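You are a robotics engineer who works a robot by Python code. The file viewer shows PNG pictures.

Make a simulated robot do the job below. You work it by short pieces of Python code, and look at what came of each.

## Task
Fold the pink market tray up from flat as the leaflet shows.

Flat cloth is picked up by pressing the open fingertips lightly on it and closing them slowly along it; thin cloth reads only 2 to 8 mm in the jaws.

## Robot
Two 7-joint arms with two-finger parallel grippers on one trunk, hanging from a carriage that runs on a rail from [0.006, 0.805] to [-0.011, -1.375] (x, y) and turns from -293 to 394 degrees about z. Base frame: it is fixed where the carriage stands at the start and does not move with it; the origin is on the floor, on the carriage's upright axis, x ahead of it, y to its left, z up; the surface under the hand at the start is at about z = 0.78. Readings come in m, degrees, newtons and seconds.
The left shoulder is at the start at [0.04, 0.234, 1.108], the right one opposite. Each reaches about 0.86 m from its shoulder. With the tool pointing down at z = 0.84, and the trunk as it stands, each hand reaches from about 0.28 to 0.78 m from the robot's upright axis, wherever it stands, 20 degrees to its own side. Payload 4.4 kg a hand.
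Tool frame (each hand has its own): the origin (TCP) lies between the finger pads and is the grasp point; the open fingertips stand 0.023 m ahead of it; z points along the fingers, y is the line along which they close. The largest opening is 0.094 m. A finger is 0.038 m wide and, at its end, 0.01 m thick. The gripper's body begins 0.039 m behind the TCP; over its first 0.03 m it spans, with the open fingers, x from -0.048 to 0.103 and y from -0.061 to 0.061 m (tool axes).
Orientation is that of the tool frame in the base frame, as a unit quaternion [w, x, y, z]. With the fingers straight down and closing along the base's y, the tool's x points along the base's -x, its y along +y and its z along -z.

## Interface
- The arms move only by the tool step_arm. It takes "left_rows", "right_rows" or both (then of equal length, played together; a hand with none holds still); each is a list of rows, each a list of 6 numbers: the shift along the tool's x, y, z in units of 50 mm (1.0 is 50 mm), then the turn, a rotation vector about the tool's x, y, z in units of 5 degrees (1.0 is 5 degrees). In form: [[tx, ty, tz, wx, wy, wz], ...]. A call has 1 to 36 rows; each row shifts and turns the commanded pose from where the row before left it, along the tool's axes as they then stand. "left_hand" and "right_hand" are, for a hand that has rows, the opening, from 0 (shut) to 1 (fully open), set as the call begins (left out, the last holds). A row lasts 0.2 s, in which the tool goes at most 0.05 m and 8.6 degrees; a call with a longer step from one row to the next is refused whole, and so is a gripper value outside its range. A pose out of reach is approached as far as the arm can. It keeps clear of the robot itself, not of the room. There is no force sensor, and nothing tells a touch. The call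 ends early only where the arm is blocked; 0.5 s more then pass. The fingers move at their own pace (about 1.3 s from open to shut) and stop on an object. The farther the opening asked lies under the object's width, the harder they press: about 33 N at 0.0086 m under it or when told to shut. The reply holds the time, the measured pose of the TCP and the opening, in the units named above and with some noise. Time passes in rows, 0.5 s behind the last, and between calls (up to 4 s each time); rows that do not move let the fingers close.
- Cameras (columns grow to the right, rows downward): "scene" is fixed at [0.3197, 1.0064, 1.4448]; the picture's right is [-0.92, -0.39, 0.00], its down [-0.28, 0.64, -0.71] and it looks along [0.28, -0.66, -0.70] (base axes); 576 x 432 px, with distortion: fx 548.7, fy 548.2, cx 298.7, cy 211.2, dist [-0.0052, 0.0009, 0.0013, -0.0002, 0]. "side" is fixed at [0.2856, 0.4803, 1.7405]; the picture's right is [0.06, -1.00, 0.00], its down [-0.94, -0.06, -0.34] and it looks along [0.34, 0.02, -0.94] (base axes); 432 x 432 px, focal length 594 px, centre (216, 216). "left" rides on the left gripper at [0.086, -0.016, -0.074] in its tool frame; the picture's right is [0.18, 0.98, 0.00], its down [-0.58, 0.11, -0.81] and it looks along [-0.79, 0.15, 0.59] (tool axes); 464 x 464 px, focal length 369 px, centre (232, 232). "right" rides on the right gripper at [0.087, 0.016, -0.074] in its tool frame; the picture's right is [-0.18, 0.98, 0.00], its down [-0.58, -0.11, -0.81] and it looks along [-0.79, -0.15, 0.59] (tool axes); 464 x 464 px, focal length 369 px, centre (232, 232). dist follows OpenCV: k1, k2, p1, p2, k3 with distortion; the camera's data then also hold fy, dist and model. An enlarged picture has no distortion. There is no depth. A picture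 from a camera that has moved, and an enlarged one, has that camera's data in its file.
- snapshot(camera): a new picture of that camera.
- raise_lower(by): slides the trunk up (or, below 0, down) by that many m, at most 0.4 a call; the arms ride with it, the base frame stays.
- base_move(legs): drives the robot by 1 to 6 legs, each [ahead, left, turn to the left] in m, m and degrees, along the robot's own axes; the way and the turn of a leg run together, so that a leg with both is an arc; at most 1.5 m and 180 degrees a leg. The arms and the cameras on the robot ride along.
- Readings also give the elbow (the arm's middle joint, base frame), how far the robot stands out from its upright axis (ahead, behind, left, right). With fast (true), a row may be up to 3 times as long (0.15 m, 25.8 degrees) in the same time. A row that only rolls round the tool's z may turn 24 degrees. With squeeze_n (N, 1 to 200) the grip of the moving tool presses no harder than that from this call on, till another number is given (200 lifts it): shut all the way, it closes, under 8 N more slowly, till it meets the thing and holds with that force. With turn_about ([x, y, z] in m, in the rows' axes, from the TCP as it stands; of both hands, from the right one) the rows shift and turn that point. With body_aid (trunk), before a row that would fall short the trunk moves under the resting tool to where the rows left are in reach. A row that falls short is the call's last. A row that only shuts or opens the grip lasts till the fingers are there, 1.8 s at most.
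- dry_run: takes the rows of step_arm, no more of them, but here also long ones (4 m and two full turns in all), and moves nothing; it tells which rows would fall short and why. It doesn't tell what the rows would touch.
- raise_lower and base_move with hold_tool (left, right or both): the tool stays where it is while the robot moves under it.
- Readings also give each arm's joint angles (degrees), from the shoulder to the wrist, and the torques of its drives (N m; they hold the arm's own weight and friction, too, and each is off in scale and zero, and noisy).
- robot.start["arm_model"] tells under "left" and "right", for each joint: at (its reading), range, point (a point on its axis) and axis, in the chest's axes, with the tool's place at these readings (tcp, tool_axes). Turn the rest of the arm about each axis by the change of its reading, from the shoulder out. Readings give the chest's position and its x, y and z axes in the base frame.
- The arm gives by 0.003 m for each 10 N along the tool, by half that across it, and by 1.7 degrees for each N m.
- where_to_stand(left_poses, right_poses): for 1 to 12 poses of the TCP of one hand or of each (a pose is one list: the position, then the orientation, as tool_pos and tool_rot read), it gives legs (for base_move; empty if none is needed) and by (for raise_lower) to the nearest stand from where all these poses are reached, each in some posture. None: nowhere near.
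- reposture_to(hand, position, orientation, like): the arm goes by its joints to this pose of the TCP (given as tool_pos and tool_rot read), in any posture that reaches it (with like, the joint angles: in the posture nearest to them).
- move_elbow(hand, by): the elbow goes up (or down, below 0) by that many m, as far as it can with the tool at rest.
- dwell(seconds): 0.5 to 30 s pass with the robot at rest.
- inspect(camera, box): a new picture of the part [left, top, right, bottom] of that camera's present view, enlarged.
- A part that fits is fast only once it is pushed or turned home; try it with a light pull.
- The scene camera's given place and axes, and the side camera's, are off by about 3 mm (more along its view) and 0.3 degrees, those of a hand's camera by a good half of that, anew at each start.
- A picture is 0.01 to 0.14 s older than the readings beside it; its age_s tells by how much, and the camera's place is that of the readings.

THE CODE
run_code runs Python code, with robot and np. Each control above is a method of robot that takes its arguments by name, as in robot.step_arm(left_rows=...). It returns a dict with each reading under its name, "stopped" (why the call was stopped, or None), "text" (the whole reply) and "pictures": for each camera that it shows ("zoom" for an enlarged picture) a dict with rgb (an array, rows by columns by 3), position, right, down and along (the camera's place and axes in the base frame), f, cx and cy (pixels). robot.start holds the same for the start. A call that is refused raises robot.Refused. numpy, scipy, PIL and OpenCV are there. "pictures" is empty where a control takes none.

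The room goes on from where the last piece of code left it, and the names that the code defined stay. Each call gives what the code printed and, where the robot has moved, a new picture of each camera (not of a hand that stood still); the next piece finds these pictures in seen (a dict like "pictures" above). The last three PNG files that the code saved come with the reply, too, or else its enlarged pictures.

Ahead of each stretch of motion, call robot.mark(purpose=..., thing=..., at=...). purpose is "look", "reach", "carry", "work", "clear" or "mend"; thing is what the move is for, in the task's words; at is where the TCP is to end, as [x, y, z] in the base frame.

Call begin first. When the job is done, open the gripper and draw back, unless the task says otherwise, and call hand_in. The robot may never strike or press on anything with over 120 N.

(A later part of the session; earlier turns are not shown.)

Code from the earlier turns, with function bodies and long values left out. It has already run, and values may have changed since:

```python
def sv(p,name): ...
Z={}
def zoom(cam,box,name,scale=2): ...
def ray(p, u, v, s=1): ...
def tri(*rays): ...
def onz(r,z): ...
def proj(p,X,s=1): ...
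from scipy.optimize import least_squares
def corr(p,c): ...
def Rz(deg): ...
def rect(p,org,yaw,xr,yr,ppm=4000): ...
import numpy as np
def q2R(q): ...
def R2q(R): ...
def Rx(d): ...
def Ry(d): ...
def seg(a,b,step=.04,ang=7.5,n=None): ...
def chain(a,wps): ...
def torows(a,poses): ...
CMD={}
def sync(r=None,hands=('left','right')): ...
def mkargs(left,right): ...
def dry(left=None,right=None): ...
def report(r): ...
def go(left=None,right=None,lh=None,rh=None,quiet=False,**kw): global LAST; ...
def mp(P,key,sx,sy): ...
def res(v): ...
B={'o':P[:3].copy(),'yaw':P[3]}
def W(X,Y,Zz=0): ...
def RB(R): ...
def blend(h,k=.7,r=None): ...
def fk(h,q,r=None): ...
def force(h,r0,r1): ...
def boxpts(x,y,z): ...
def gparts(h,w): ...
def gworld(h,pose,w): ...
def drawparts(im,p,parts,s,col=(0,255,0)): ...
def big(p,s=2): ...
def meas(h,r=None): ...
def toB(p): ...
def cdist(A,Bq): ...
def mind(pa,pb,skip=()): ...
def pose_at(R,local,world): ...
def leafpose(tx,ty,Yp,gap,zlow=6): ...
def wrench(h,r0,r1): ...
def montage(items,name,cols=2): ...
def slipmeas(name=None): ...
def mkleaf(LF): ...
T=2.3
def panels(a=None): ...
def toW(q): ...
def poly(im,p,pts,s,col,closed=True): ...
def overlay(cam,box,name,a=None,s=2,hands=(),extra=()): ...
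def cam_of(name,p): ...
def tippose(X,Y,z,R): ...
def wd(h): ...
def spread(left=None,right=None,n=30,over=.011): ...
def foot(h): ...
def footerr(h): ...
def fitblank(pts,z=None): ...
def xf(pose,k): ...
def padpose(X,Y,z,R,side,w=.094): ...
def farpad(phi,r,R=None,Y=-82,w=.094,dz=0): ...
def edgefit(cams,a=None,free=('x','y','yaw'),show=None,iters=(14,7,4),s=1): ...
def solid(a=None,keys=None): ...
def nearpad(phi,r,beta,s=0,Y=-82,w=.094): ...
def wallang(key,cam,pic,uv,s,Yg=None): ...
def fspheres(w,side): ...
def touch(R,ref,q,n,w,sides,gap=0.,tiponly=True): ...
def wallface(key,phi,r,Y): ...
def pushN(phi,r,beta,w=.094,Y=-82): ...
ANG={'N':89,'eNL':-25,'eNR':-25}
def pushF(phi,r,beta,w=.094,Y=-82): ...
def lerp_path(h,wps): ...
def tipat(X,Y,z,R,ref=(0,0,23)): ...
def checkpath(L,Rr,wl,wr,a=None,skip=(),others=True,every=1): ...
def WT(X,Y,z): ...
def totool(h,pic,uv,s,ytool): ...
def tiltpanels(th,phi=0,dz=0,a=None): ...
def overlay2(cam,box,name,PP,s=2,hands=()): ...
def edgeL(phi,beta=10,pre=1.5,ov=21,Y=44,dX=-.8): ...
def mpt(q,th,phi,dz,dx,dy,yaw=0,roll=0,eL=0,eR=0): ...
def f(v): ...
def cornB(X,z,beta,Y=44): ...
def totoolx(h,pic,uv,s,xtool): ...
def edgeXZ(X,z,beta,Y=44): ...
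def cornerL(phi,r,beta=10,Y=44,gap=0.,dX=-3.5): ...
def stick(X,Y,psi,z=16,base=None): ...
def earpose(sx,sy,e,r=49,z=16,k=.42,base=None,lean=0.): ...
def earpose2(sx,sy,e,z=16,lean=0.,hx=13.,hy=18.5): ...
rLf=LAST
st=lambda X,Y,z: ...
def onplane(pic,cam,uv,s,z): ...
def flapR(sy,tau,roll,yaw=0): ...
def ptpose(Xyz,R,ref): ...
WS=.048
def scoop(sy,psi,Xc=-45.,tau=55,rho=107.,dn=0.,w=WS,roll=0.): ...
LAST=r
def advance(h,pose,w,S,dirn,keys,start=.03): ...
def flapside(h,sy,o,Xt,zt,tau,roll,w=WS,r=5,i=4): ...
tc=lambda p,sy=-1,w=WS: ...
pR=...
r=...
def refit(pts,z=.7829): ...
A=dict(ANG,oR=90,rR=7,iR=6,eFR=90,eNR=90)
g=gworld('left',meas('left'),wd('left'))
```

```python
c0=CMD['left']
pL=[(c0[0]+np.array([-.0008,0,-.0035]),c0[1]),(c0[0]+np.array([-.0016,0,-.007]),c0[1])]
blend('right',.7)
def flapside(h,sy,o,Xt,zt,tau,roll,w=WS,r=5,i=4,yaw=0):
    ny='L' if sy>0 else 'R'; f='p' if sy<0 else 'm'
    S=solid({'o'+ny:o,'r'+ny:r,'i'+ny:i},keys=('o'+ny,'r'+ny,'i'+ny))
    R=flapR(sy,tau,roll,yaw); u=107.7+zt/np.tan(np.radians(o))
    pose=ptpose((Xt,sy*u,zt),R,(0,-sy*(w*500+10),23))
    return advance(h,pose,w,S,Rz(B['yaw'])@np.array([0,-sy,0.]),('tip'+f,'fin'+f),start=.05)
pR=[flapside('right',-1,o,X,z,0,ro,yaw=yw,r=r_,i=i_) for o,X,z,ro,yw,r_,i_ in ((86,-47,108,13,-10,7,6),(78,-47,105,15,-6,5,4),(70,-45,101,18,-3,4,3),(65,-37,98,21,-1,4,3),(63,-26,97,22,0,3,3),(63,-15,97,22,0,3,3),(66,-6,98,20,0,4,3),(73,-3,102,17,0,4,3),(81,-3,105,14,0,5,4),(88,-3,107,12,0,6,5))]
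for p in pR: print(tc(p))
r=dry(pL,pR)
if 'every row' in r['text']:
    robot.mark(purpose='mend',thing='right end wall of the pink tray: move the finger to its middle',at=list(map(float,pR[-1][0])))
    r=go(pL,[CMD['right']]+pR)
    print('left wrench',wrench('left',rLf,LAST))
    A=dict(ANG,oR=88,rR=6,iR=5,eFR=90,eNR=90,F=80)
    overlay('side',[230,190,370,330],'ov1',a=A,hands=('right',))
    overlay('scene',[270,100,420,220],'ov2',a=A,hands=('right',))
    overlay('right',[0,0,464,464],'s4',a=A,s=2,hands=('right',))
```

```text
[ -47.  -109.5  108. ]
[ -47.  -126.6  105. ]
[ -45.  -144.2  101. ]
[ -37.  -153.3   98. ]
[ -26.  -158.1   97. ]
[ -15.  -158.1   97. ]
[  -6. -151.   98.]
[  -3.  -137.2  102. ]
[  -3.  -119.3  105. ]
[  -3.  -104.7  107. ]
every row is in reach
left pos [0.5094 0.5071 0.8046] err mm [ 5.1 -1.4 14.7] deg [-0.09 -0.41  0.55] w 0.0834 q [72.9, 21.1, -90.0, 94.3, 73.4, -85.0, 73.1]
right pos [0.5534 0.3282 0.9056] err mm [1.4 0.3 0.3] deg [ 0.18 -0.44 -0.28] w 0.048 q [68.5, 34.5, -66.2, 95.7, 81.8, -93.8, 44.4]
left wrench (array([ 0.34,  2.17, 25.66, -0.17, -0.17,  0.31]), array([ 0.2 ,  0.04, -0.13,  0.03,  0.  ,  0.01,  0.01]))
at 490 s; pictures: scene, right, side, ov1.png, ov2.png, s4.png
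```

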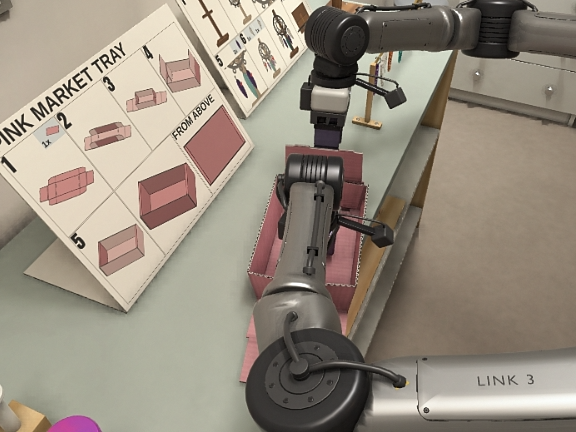

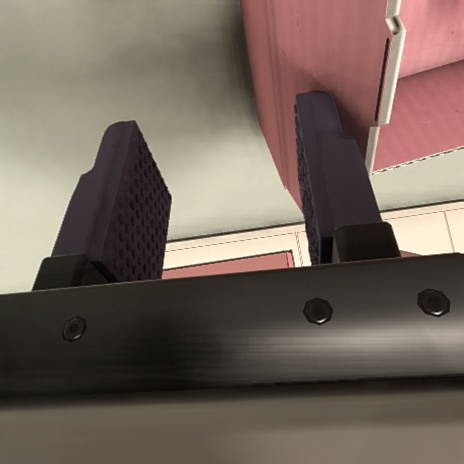

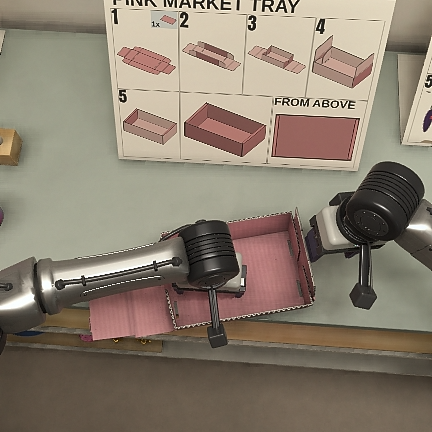

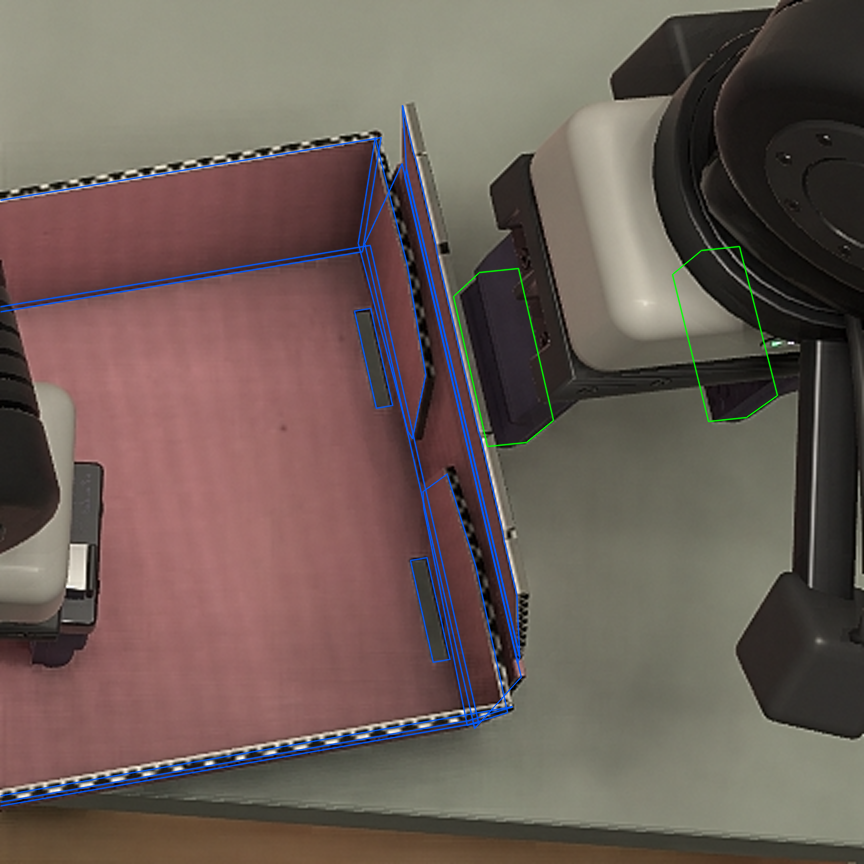

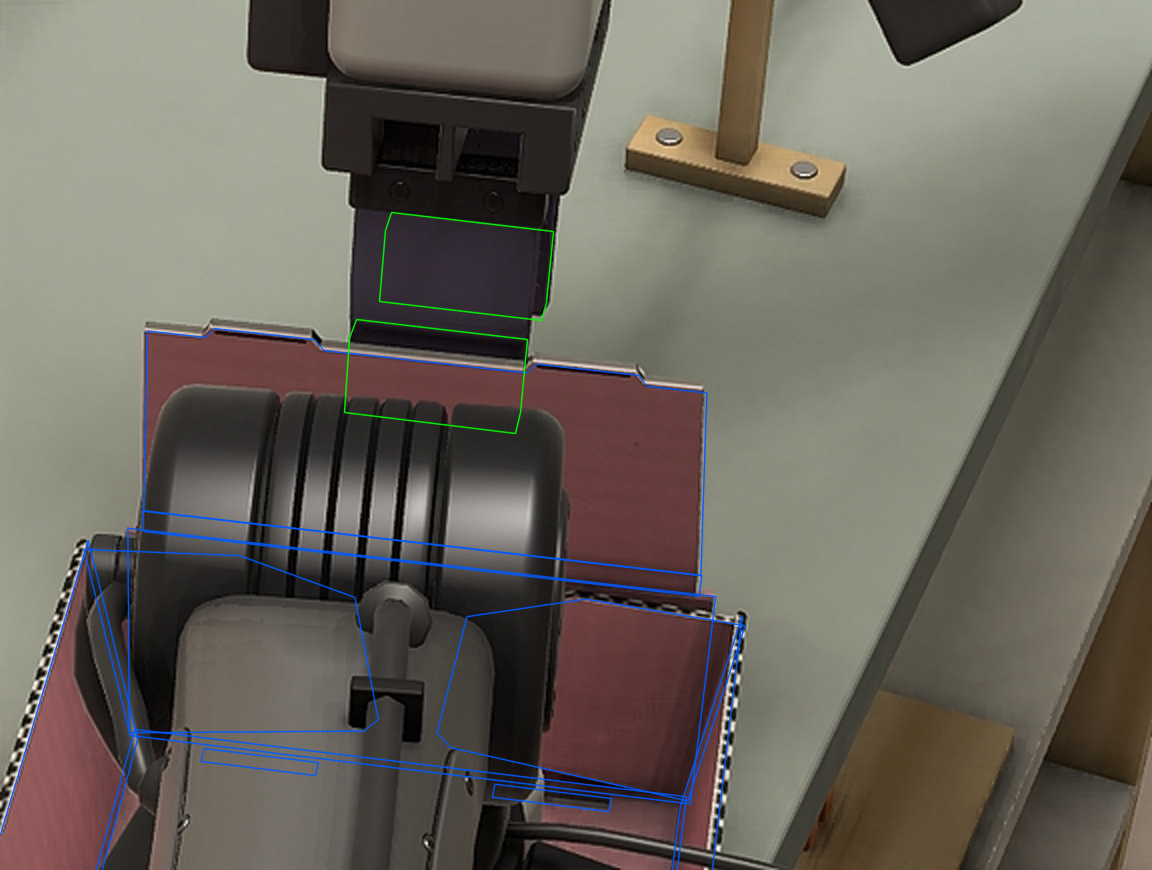

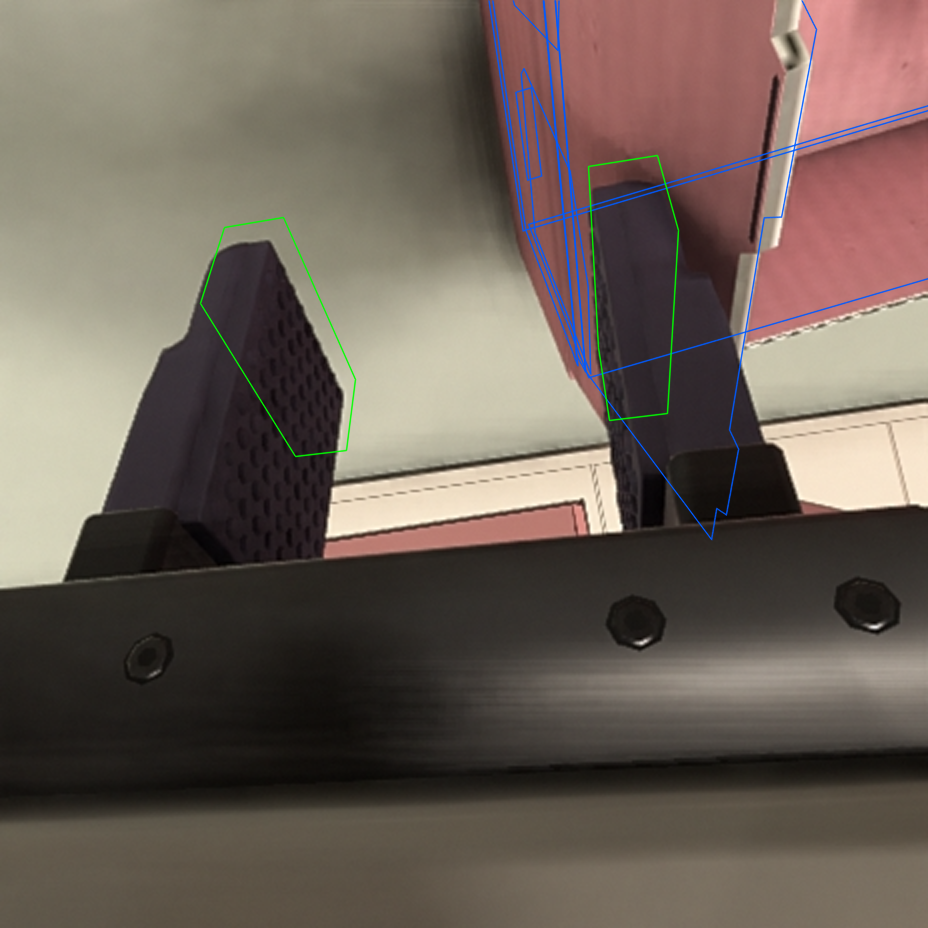

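```python
def innerframe(sy,al,o=90.,h1=None):
    """H2 (u,z), the inner wall's direction and its outward (pushed) normal"""
    h1=min(.55*al,90) if h1 is None else h1
    a0=np.radians(o); H1=np.array([107.7,-T/2])+63.8*np.array([np.cos(a0),np.sin(a0)])
    a1=np.radians(o+h1); H2=H1+6.7*np.array([np.cos(a1),np.sin(a1)])
    a2=np.radians(o+al); return H2,np.array([np.cos(a2),np.sin(a2)]),np.array([np.sin(a2),-np.cos(a2)])
def rollpose(sy,al,r,roll,w,X=-3.,o=90.,h1=None,gap=0.):
    """r: distance of the inner pad's tip edge from the roll, along the inner wall"""
    H2,d,n=innerframe(sy,al,o,h1); R=flapR(sy,0,roll); side=-sy
    to3=lambda v:np.array([0,sy*v[0],v[1]])
    q=toW(to3(H2+r*d+T/2*n)+[X,0,0]); n3=Rz(B['yaw'])@to3(n)
    return touch(R,(0,side*w*500,23),q,n3,w,(side,),gap=gap)
def edges(p,sy,w):
    return [np.round(toB(p[0]+p[1]@np.array([0,s*-sy*w*500,23])/1000)[1:],1) for s in (1,-1)]
WR=.058
print('now',edges(CMD['right'],-1,WS))
pR=[rollpose(-1,al,r_,12,w) for al,r_,w in ((18,35,.050),(27,35,.054),(37,35.5,WR),(47,36,WR),(57,37,WR),(67,38,WR),(77,39,WR),(86,39,WR),(94,39,WR),(101,39,WR))]
for p in pR: print(edges(p,-1,WR))
checkpath(None,pR[-1:],.084,WR,a=dict(ANG,oR=90,rR=55,iR=46,eFR=90,eNR=90),skip=('iR','base'))
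r=dry(None,pR)
if 'every row' in r['text']:
    rR3=LAST
    robot.mark(purpose='work',thing='right inner wall of the pink tray: roll over the ears',at=list(map(float,pR[-1][0])))
    r=go(None,pR,rh=WR/.094)
    A=dict(ANG,oR=90,rR=55,iR=46,eFR=90,eNR=90,F=80)
    overlay('side',[230,190,370,330],'ov1',a=A,hands=('right',))
    overlay('scene',[270,100,420,220],'ov2',a=A,hands=('right',))
    overlay('right',[0,0,464,464],'s4',a=A,s=2,hands=('right',))
```

```text
now [array([-114.5,  104.9]), array([-161.4,   94.9])]
[array([-99.8, 105.9]), array([-156.5,   93.9])]
[array([-94.6, 104. ]), array([-151.4,   92. ])]
[array([-88.9, 100.9]), array([-145.6,   88.9])]
[array([-81.7,  96.8]), array([-138.5,   84.7])]
[array([-75.1,  91.5]), array([-131.9,   79.5])]
[array([-69.6,  85. ]), array([-126.4,   73. ])]
[array([-65.5,  77.6]), array([-122.2,   65.5])]
[array([-63.9,  70.6]), array([-120.7,   58.6])]
[array([-63.5,  64.7]), array([-120.2,   52.6])]
[array([-63.8,  59.5]), array([-120.5,   47.4])]
0 LR (np.float64(37.2), 'finm', 'tipp') L-blank (np.float64(8.1), 'finp', 'eNL') R-blank (np.float64(11.7), 'tipm', 'oR') L-obs (np.float64(181.9), 'leaf') R-obs (np.float64(164.5), 'leaf')
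every row is in reach
left pos [0.5093 0.5071 0.8046] err mm [ 5.  -1.4 14.7] deg [-0.09 -0.41  0.55] w 0.0834 q [72.9, 21.1, -90.0, 94.3, 73.4, -85.0, 73.0]
right pos [0.5416 0.3727 0.8607] err mm [0.2 0.2 1.8] deg [ 0.27 -0.21 -0.14] w 0.0579 q [64.7, 29.8, -68.7, 95.1, 76.9, -90.2, 47.8]
at 493 s; pictures: scene, right, side, ov1.png, ov2.png, s4.png
```

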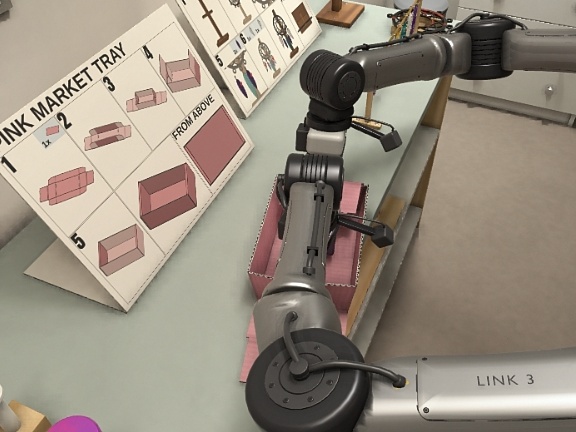

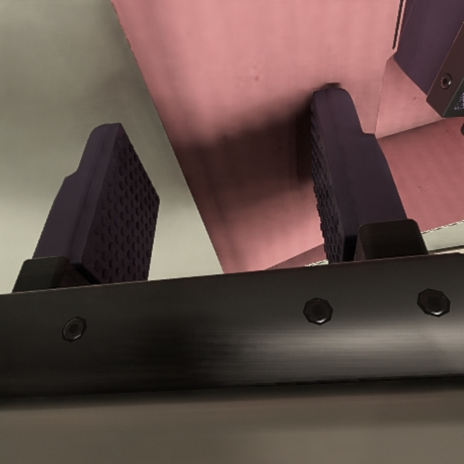

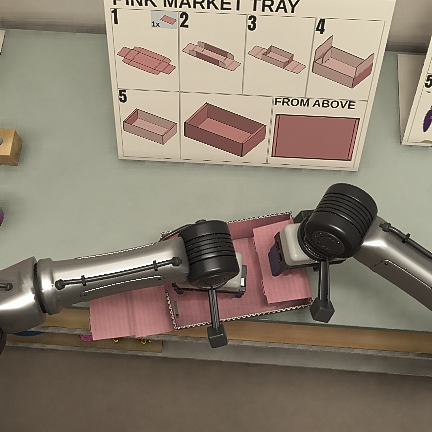

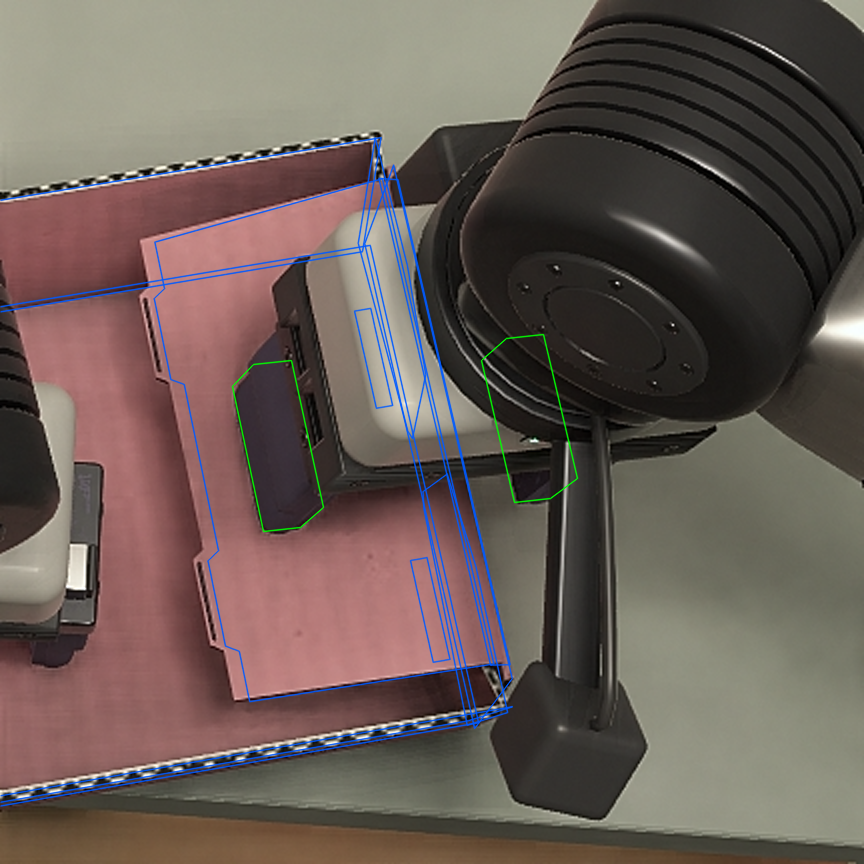

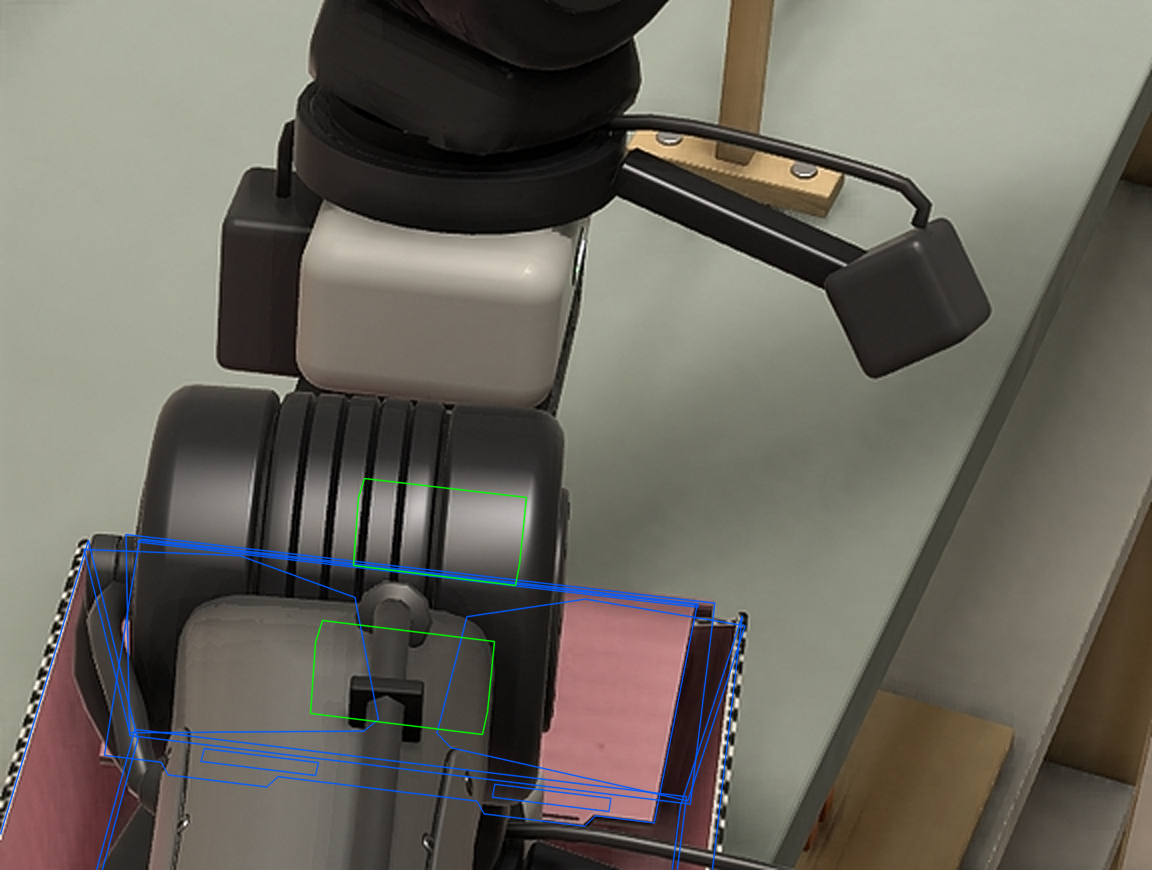

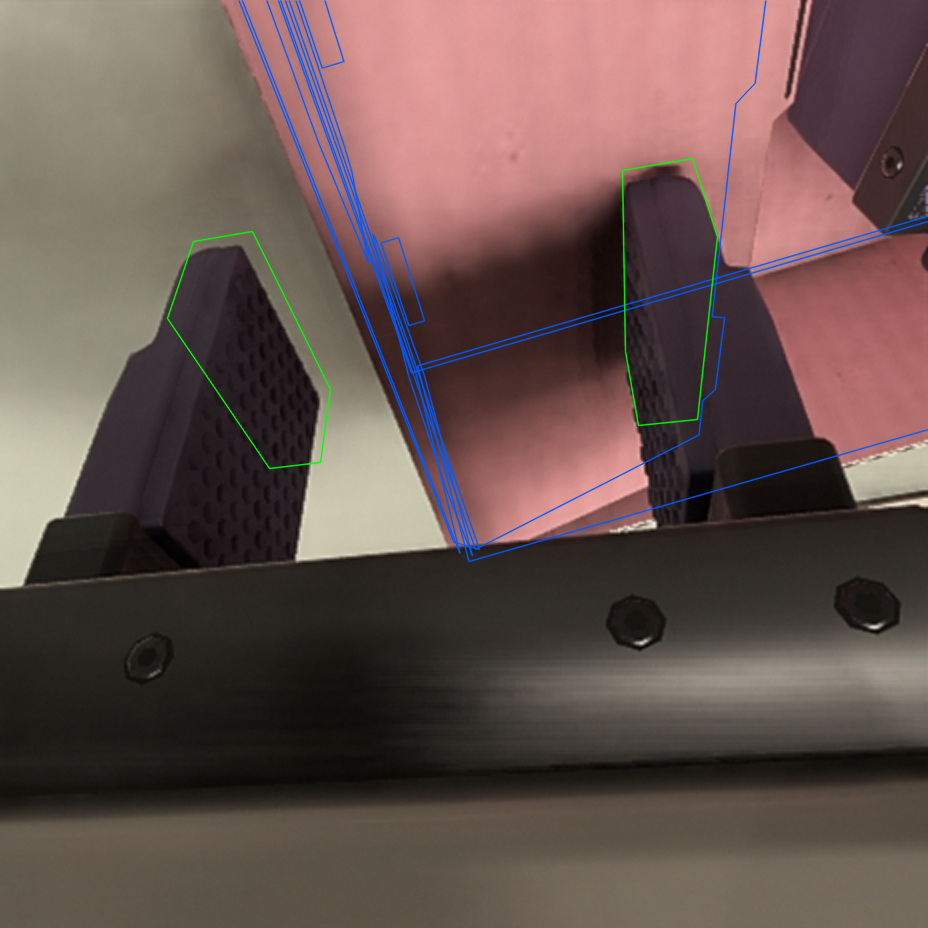

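```python
zoom('side',[296,282,326,312],'s1',2)
zoom('scene',[345,165,380,191],'s2',2)
zoom('right',[90,0,170,80],'s3',2)
print('right wrench',wrench('right',rR3,LAST))
```

```text
right wrench (array([ 2.48, -0.35,  4.82, -0.04,  0.52, -0.1 ]), array([ 1.01,  0.29, -0.65, -0.06,  0.03,  0.03,  0.01]))
at 493 s; pictures: s1.png, s2.png, s3.png
```

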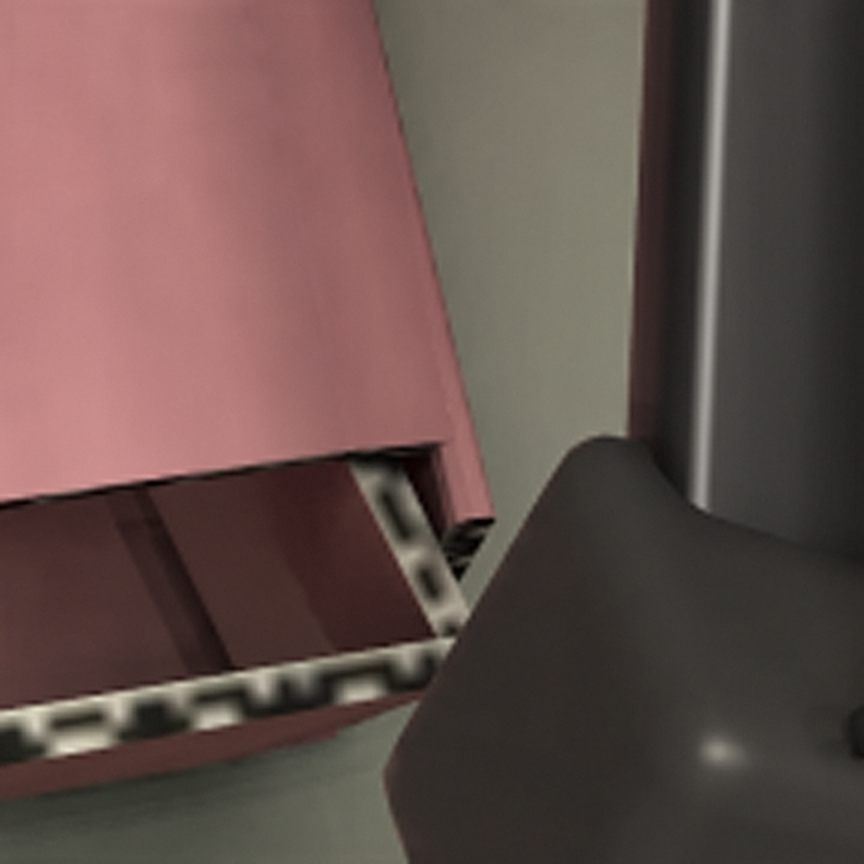

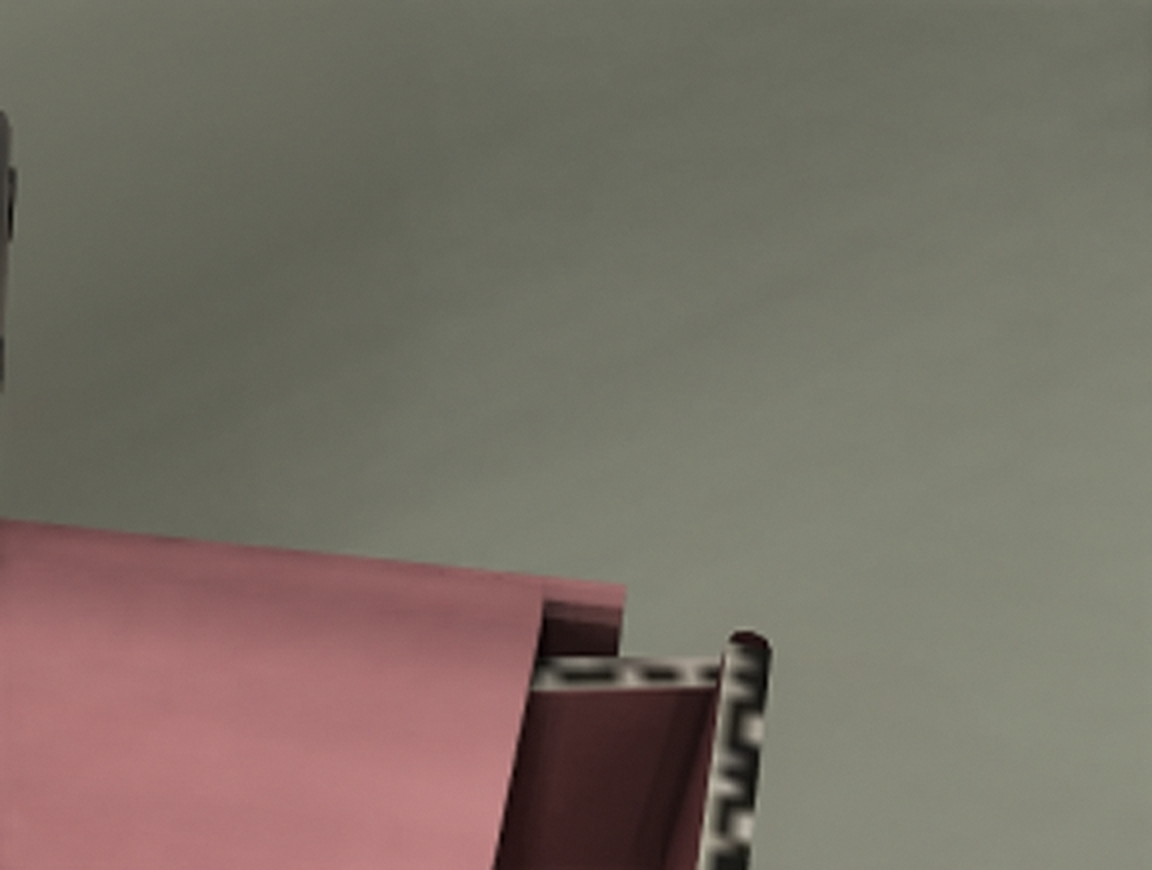

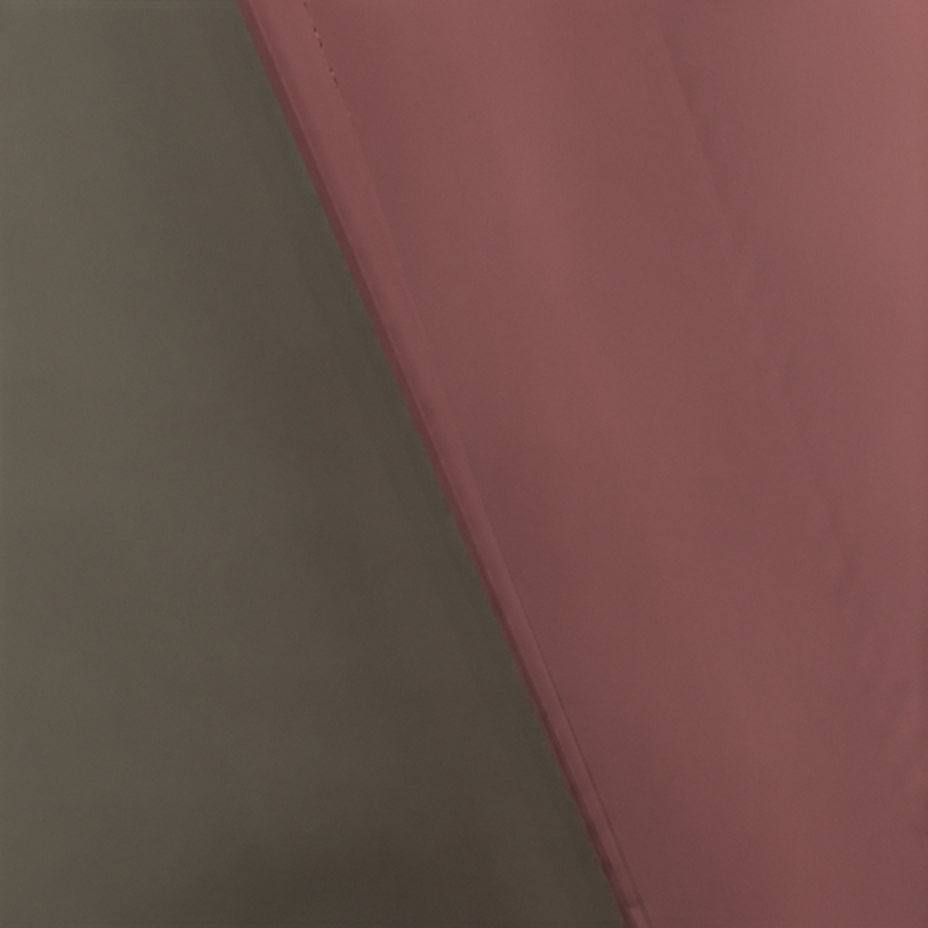

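```python
def bypad(sy,uo,z,w,roll,X=-3.):
    """pose by the outer pad's distance uo from the middle and the inner pad's tip height z"""
    R=flapR(sy,0,roll); ui=uo-w*1000*np.cos(np.radians(roll))
    return ptpose((X,sy*ui,z),R,(0,-sy*w*500,23))
def stage2(h,sy,X=-3.):
    steps=[(.045,[(113,53,11.5),(112,47,11),(111.5,41.5,10)]),
           (.033,[(111.2,36,8.5),(111,31,7),(111,26.5,6)]),
           (.0215,[(111,22.5,4.5),(111,19,3),(111,16.5,2)])]
    for w,rows in steps:
        ps=[bypad(sy,uo,z,w,ro,X) for uo,z,ro in rows]
        r=go(ps if h=='left' else None,ps if h=='right' else None,**{h[0]+'h':w/.094},quiet=True)
        print(w,edges(meas(h),sy,wd(h)),'err',np.round((meas(h)[0]-CMD[h][0])@Rz(B['yaw'])*1000,1))
        if r['stopped']: break
robot.mark(purpose='work',thing='right inner wall of the pink tray: fold down inside',at=list(map(float,bypad(-1,111,16.5,.0215,2)[0])))
stage2('right',-1)
report(LAST); print('right wrench',wrench('right',rR3,LAST))
A=dict(ANG,oR=89,rR=85,iR=82,eFR=90,eNR=90,F=81)
overlay('side',[230,190,370,330],'ov1',a=A,hands=('right',))
overlay('right',[0,0,464,464],'s4',a=A,s=2,hands=('right',))
zoom('left',[0,0,464,464],'s3',1)
```

```text
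0.045 [array([-68.4,  43.4]), array([-112.5,   35.5])] err [ 1.  -1.1  1.9]
0.033 [array([-78.4,  27.2]), array([-111.7,   23.6])] err [ 1.9 -0.5  0.7]
0.0215 [array([-86.4,  21.5]), array([-109.4,   20.5])] err [-0.   2.2  4.9]
left pos [0.5093 0.5071 0.8046] err mm [ 5.  -1.4 14.7] deg [-0.21 -0.41  0.55] w 0.0834 q [72.8, 21.1, -90.0, 94.4, 73.3, -85.0, 73.1]
right pos [0.5418 0.3706 0.8269] err mm [-0.5  2.1  4.9] deg [ 0.46 -0.3   0.04] w 0.023 q [65.0, 27.5, -74.0, 93.7, 69.5, -92.8, 49.7]
right wrench (array([-2.5 , -0.41,  8.63,  0.81, -0.16,  0.03]), array([-0.1 ,  0.12,  0.06,  0.04,  0.  ,  0.01, -0.  ]))
at 495 s; pictures: scene, right, side, ov1.png, s4.png, s3.png
```

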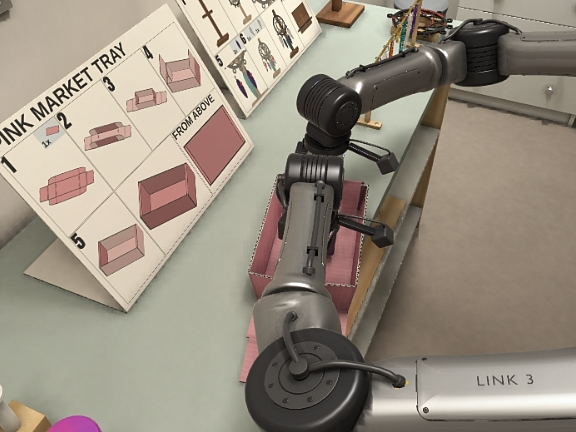

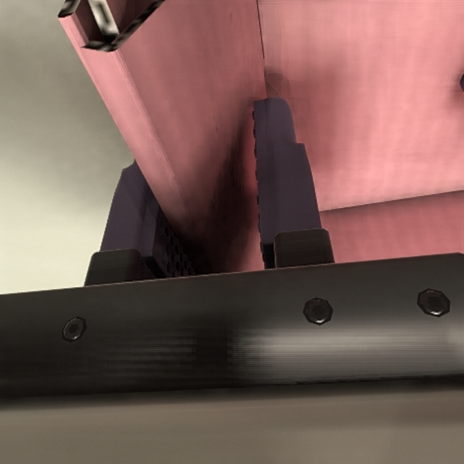

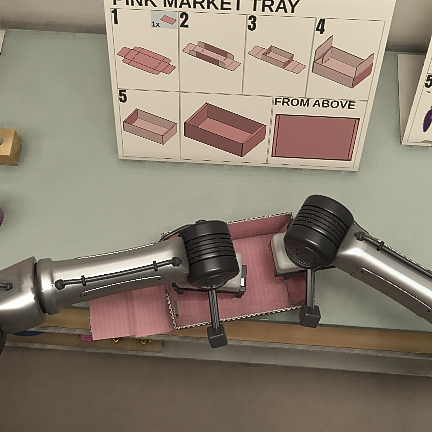

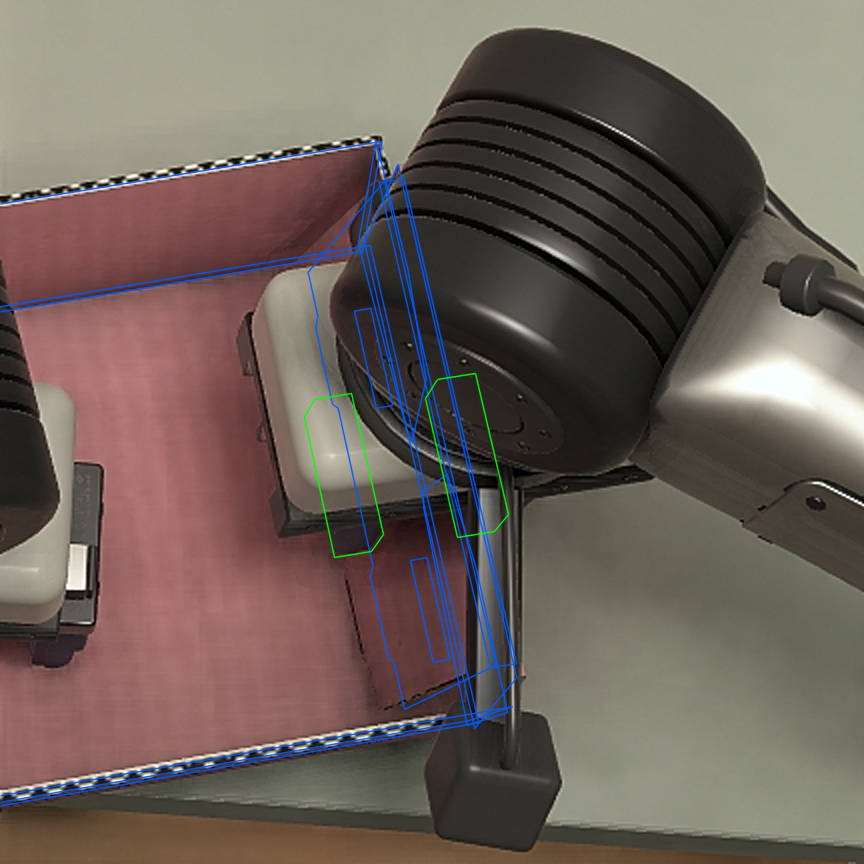

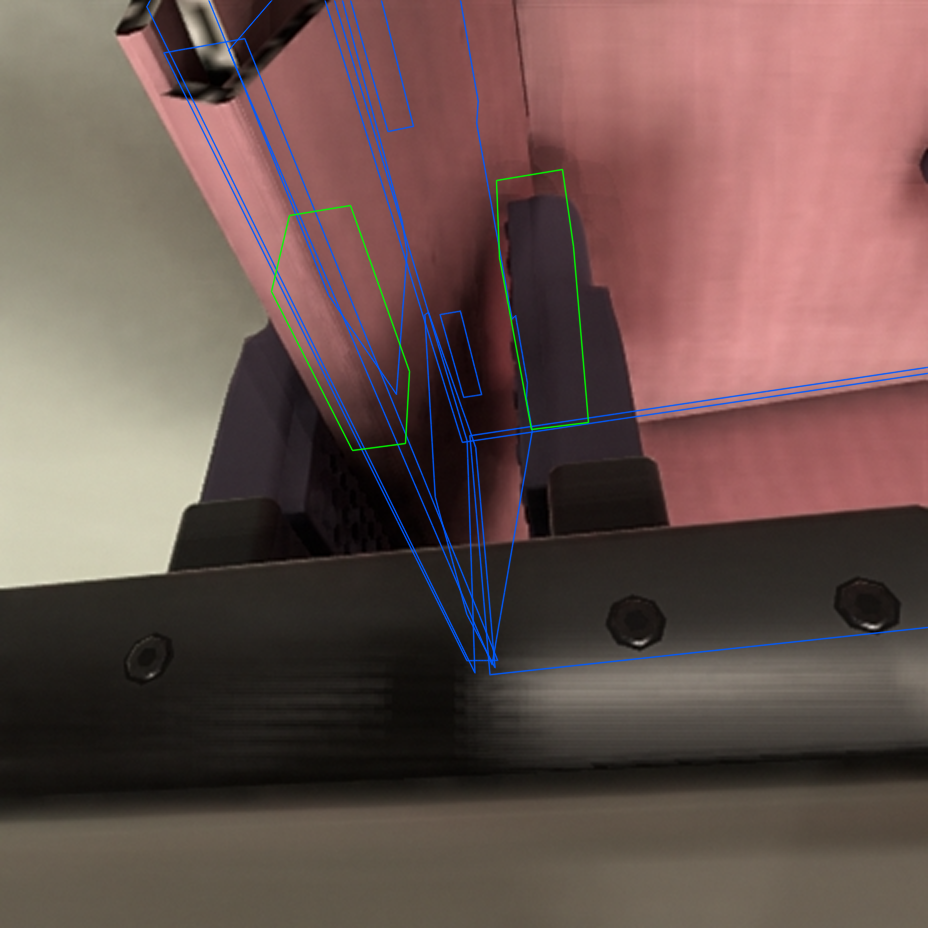

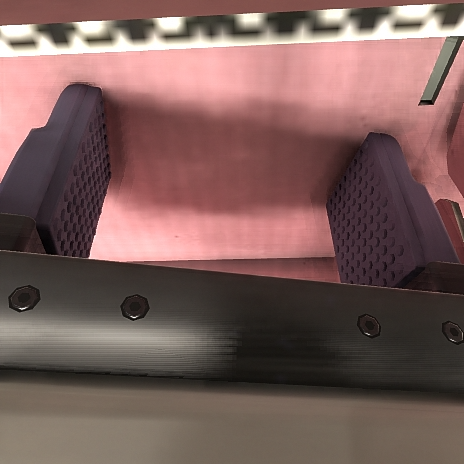

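```python
robot.mark(purpose='work',thing='right inner wall of the pink tray: press out against the ears',at=list(map(float,bypad(-1,108.85,22,.009,-1)[0])))
r=go(None,[bypad(-1,110.2,21,.018,1.5),bypad(-1,109.7,22,.016,1),bypad(-1,109.7,22.5,.016,.5)],rh=.016/.094,quiet=True)
print(wd('right'),edges(meas('right'),-1,wd('right')),'err',np.round((meas('right')[0]-CMD['right'][0])@Rz(B['yaw'])*1000,1))
r=go(None,[bypad(-1,109.2,22.5,.011,0),bypad(-1,108.85,22.5,.009,-.7),bypad(-1,108.85,22.5,.009,-1),bypad(-1,108.85,22.5,.009,-1)],rh=0.0)
print(wd('right'),edges(meas('right'),-1,wd('right')),'err',np.round((meas('right')[0]-CMD['right'][0])@Rz(B['yaw'])*1000,1))
print('right wrench',wrench('right',rR3,LAST))
A=dict(ANG,oR=90,rR=85,iR=95,eFR=90,eNR=90,F=82)
overlay('side',[230,190,370,330],'ov1',a=A,hands=('right',))
overlay('right',[60,0,360,300],'s4',a=A,s=2,hands=('right',))
zoom('right',[60,0,360,300],'s3',2)
```

```text
0.018 [array([-91.5,  22.3]), array([-109.5,   22.1])] err [ 0.3  1.1 -0.2]
left pos [0.5095 0.507  0.8057] err mm [ 5.2 -1.5 15.8] deg [-0.21 -0.41  0.09] w 0.0834 q [72.9, 21.1, -90.0, 94.4, 73.4, -85.0, 72.7]
right pos [0.5427 0.3638 0.8279] err mm [-0.3 -1.9 -0.6] deg [ 0.44 -0.18 -0.29] w 0.0083 q [65.7, 27.4, -75.1, 93.8, 68.2, -94.6, 50.5]
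0.0083 [array([-101.8,   22. ]), array([-110.1,   22. ])] err [-0.7 -1.7 -0.6]
right wrench (array([-0.77, -2.23, -3.38,  0.8 , -0.56, -0.19]), array([ 0.4 ,  0.27, -0.28,  0.09,  0.01,  0.02,  0.01]))
at 497 s; pictures: scene, right, side, ov1.png, s4.png, s3.png
```

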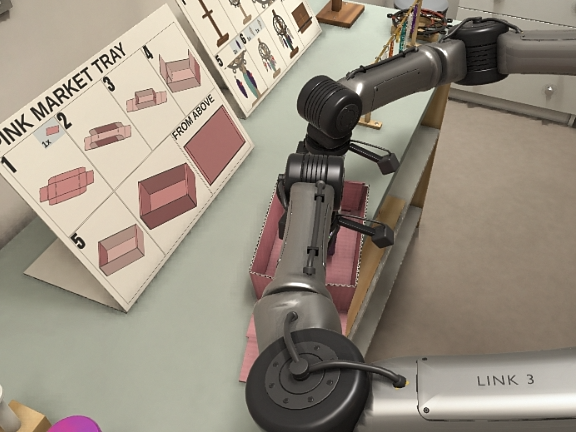

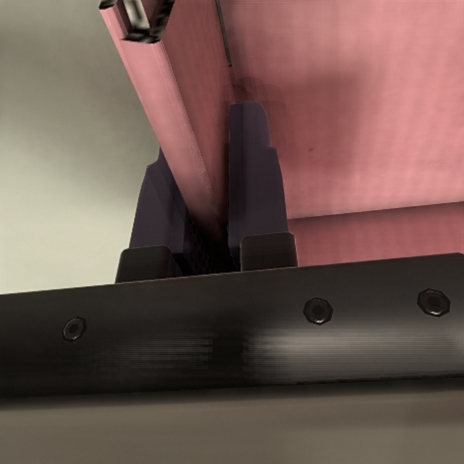

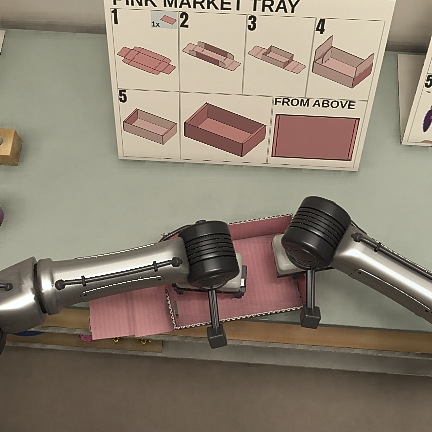

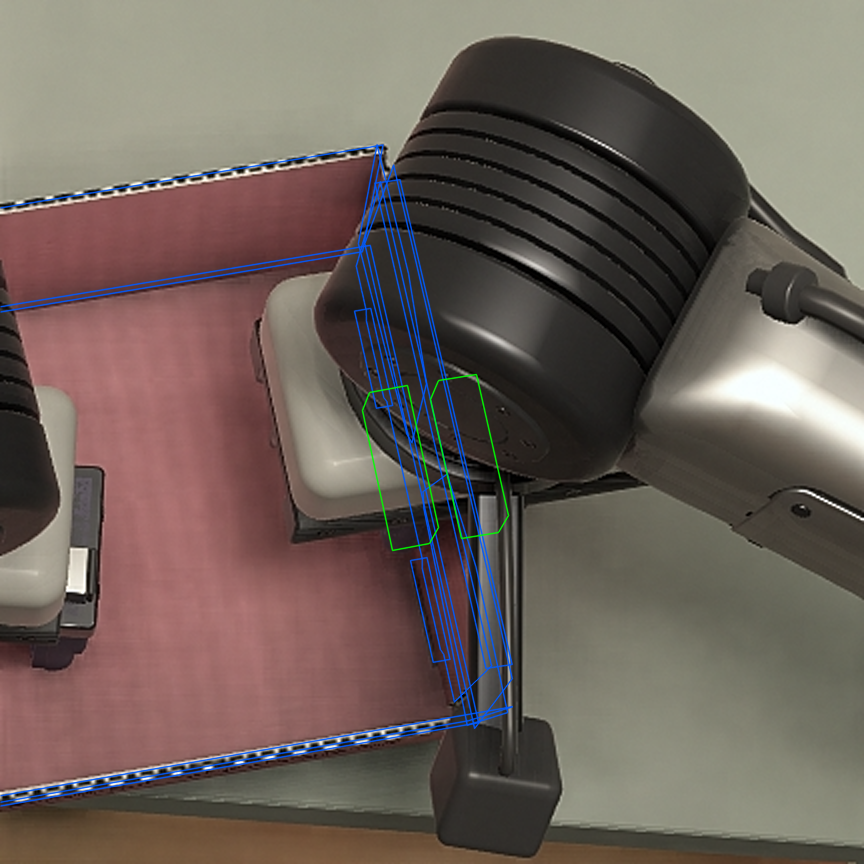

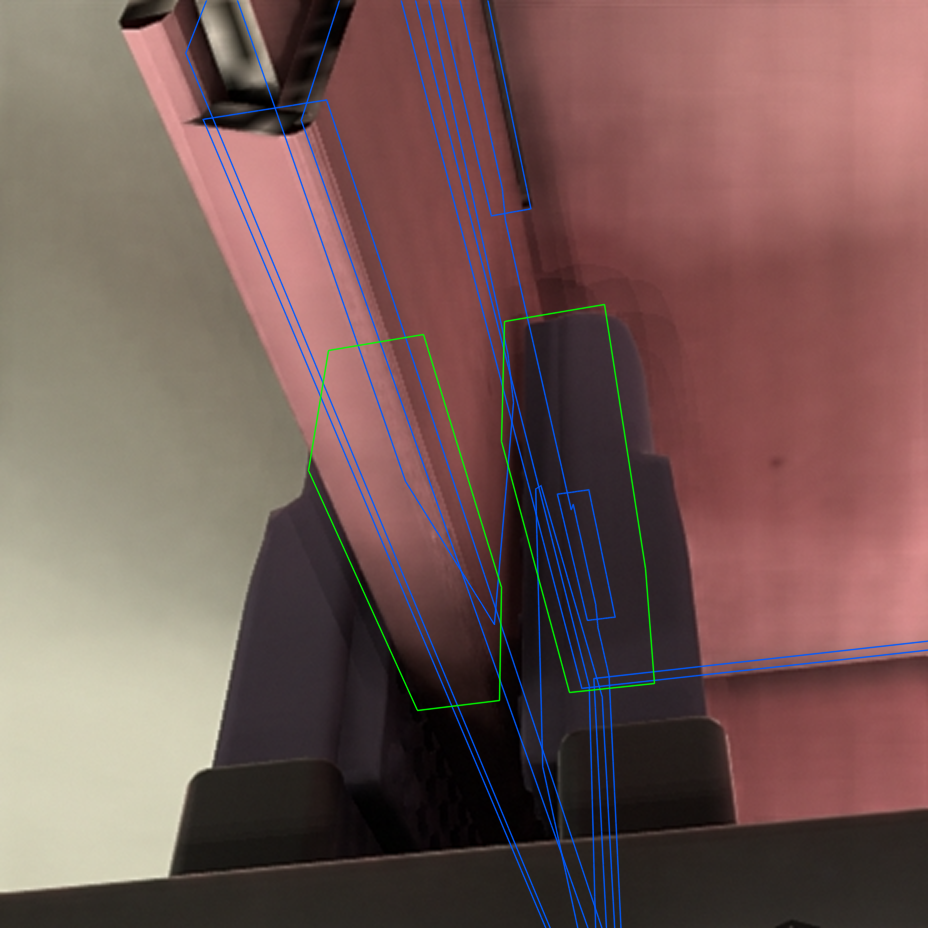

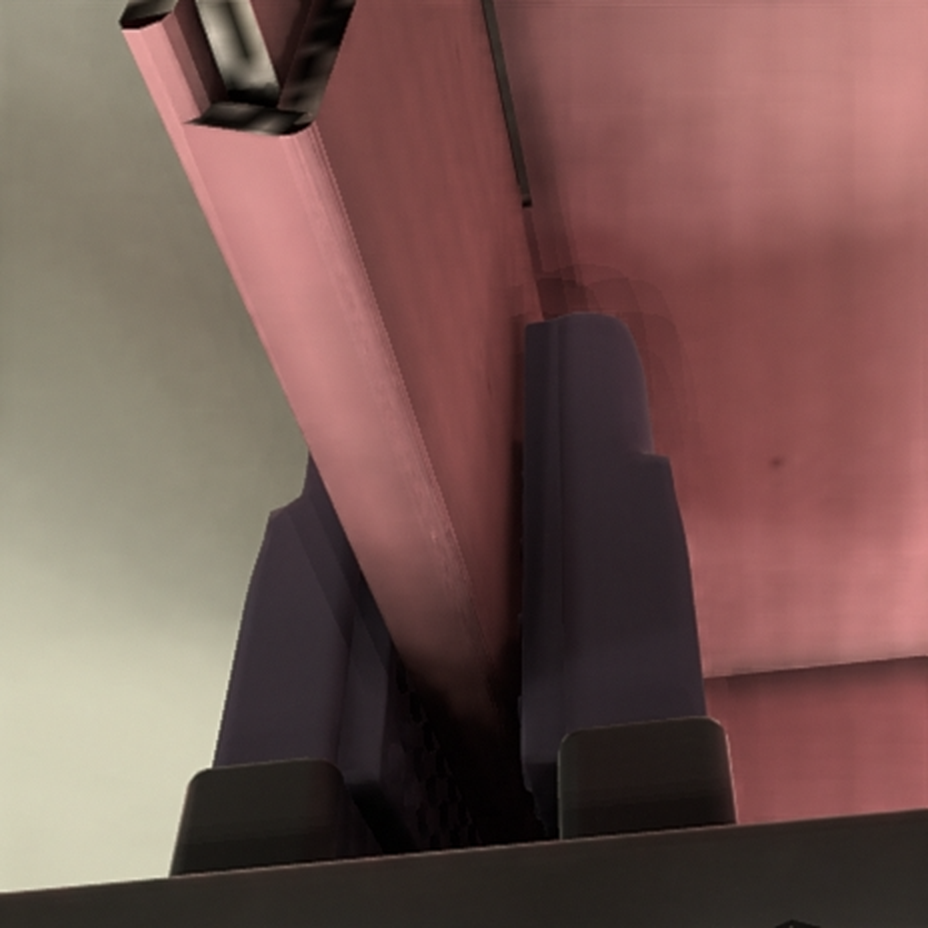

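```python
print(LAST['text'][:300], [k for k in LAST.keys()])
rP=LAST
def pressed(sy,z,back,uo=109.3,roll=-1,X=-3.):
    p,R=bypad(sy,uo,z,.009,roll,X); return (p+np.array([-back/1000,0,0]),R)
pR=[pressed(-1,z,b) for z,b in ((22,0),(22,0),(17,1),(12,2),(7,2.5),(2,2.8),(-3,3),(-7,3.2),(-10,3.5))]
robot.mark(purpose='work',thing='right inner wall of the pink tray: press its top down, tabs into the slots',at=list(map(float,pressed(-1,2,0)[0])))
r=go(None,pR,rh=0.0,squeeze_n=14)
print(r['text'])
print(wd('right'),edges(meas('right'),-1,wd('right')))
print('right wrench',wrench('right',rR3,LAST))
zoom('right',[60,0,360,300],'s3',2)
zoom('side',[280,270,330,320],'s1',2)
```

```text
time: 497.2
left_tool_pos: [0.5095, 0.507, 0.8057]
left_tool_rot: [0.002, 0.004, 1.0, -0.001]
left_gripper_width: 0.0834
left_joint angles: [72.9, 21.1, -90.0, 94.4, 73.4, -85.0, 72.7]
left_joint torques: [6.64, 1.63, -1.82, -0.17, 0.16, 0.02, -0.01]
left_elbow: [0.3824, 0.8063, 1.0057]
right_tool_p ['stopped', 'text', 'time', 'left_tool_pos', 'left_tool_rot', 'left_gripper_width', 'left_joint angles', 'left_joint torques', 'left_elbow', 'right_tool_pos', 'right_tool_rot', 'right_gripper_width', 'right_joint angles', 'right_joint torques', 'right_elbow', "right joints allow a turn about the tool's z of", 'trunk travel left (down, up)', 'robot x, y, heading', 'stands out', 'chest position', 'chest axes', 'pictures']
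left pos [0.5095 0.507  0.8057] err mm [ 5.2 -1.5 15.8] deg [-0.09 -0.3  -0.02] w 0.0834 q [72.7, 21.2, -90.2, 94.4, 73.3, -84.9, 72.7]
right pos [0.5429 0.3631 0.8092] err mm [ 3.3 -2.1 13.2] deg [ 0.69 -0.27 -0.42] w 0.0093 q [64.4, 27.3, -76.3, 92.8, 67.0, -92.3, 50.0]
time: 499.3
left_tool_pos: [0.5095, 0.507, 0.8057]
left_tool_rot: [0.001, 0.005, 1.0, 0.0]
left_gripper_width: 0.0834
left_joint angles: [72.7, 21.2, -90.2, 94.4, 73.3, -84.9, 72.7]
left_joint torques: [7.04, 2.16, -1.55, -0.97, -0.3, 0.55, -0.04]
left_elbow: [0.3795, 0.805, 1.0032]
right_tool_pos: [0.5429, 0.3631, 0.8092]
right_tool_rot: [0.004, -0.113, 0.994, -0.003]
right_gripper_width: 0.0093
right_joint angles: [64.4, 27.3, -76.3, 92.8, 67.0, -92.3, 50.0]
right_joint torques: [9.81, -0.75, 1.52, -2.58, 0.06, 0.49, 0.03]
right_elbow: [0.3637, 0.0889, 0.9664]
right joints allow a turn about the tool's z of: [140.0, -220.0]
trunk travel left (down, up): [-0.327, 0.443]
robot x, y, heading: [0.0006, 0.4637, 1.1]
stands out: [0.589, 0.094, 0.402, 0.455]
chest position: [0.0063, 0.4613, 1.1109]
chest axes: [[0.9999, 0.0151, 0.0029], [-0.0151, 0.9999, -0.0004], [-0.0029, 0.0003, 1.0]]
0.0093 [array([-101.9,    3.3]), array([-111.2,    3.3])]
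right wrench (array([-6.24, -5.95, 27.78,  1.27, -0.82, -0.21]), array([-0.68,  0.13,  0.41,  0.14, -0.02, -0.  , -0.  ]))
at 499 s; pictures: scene, right, side, s3.png, s1.png
```

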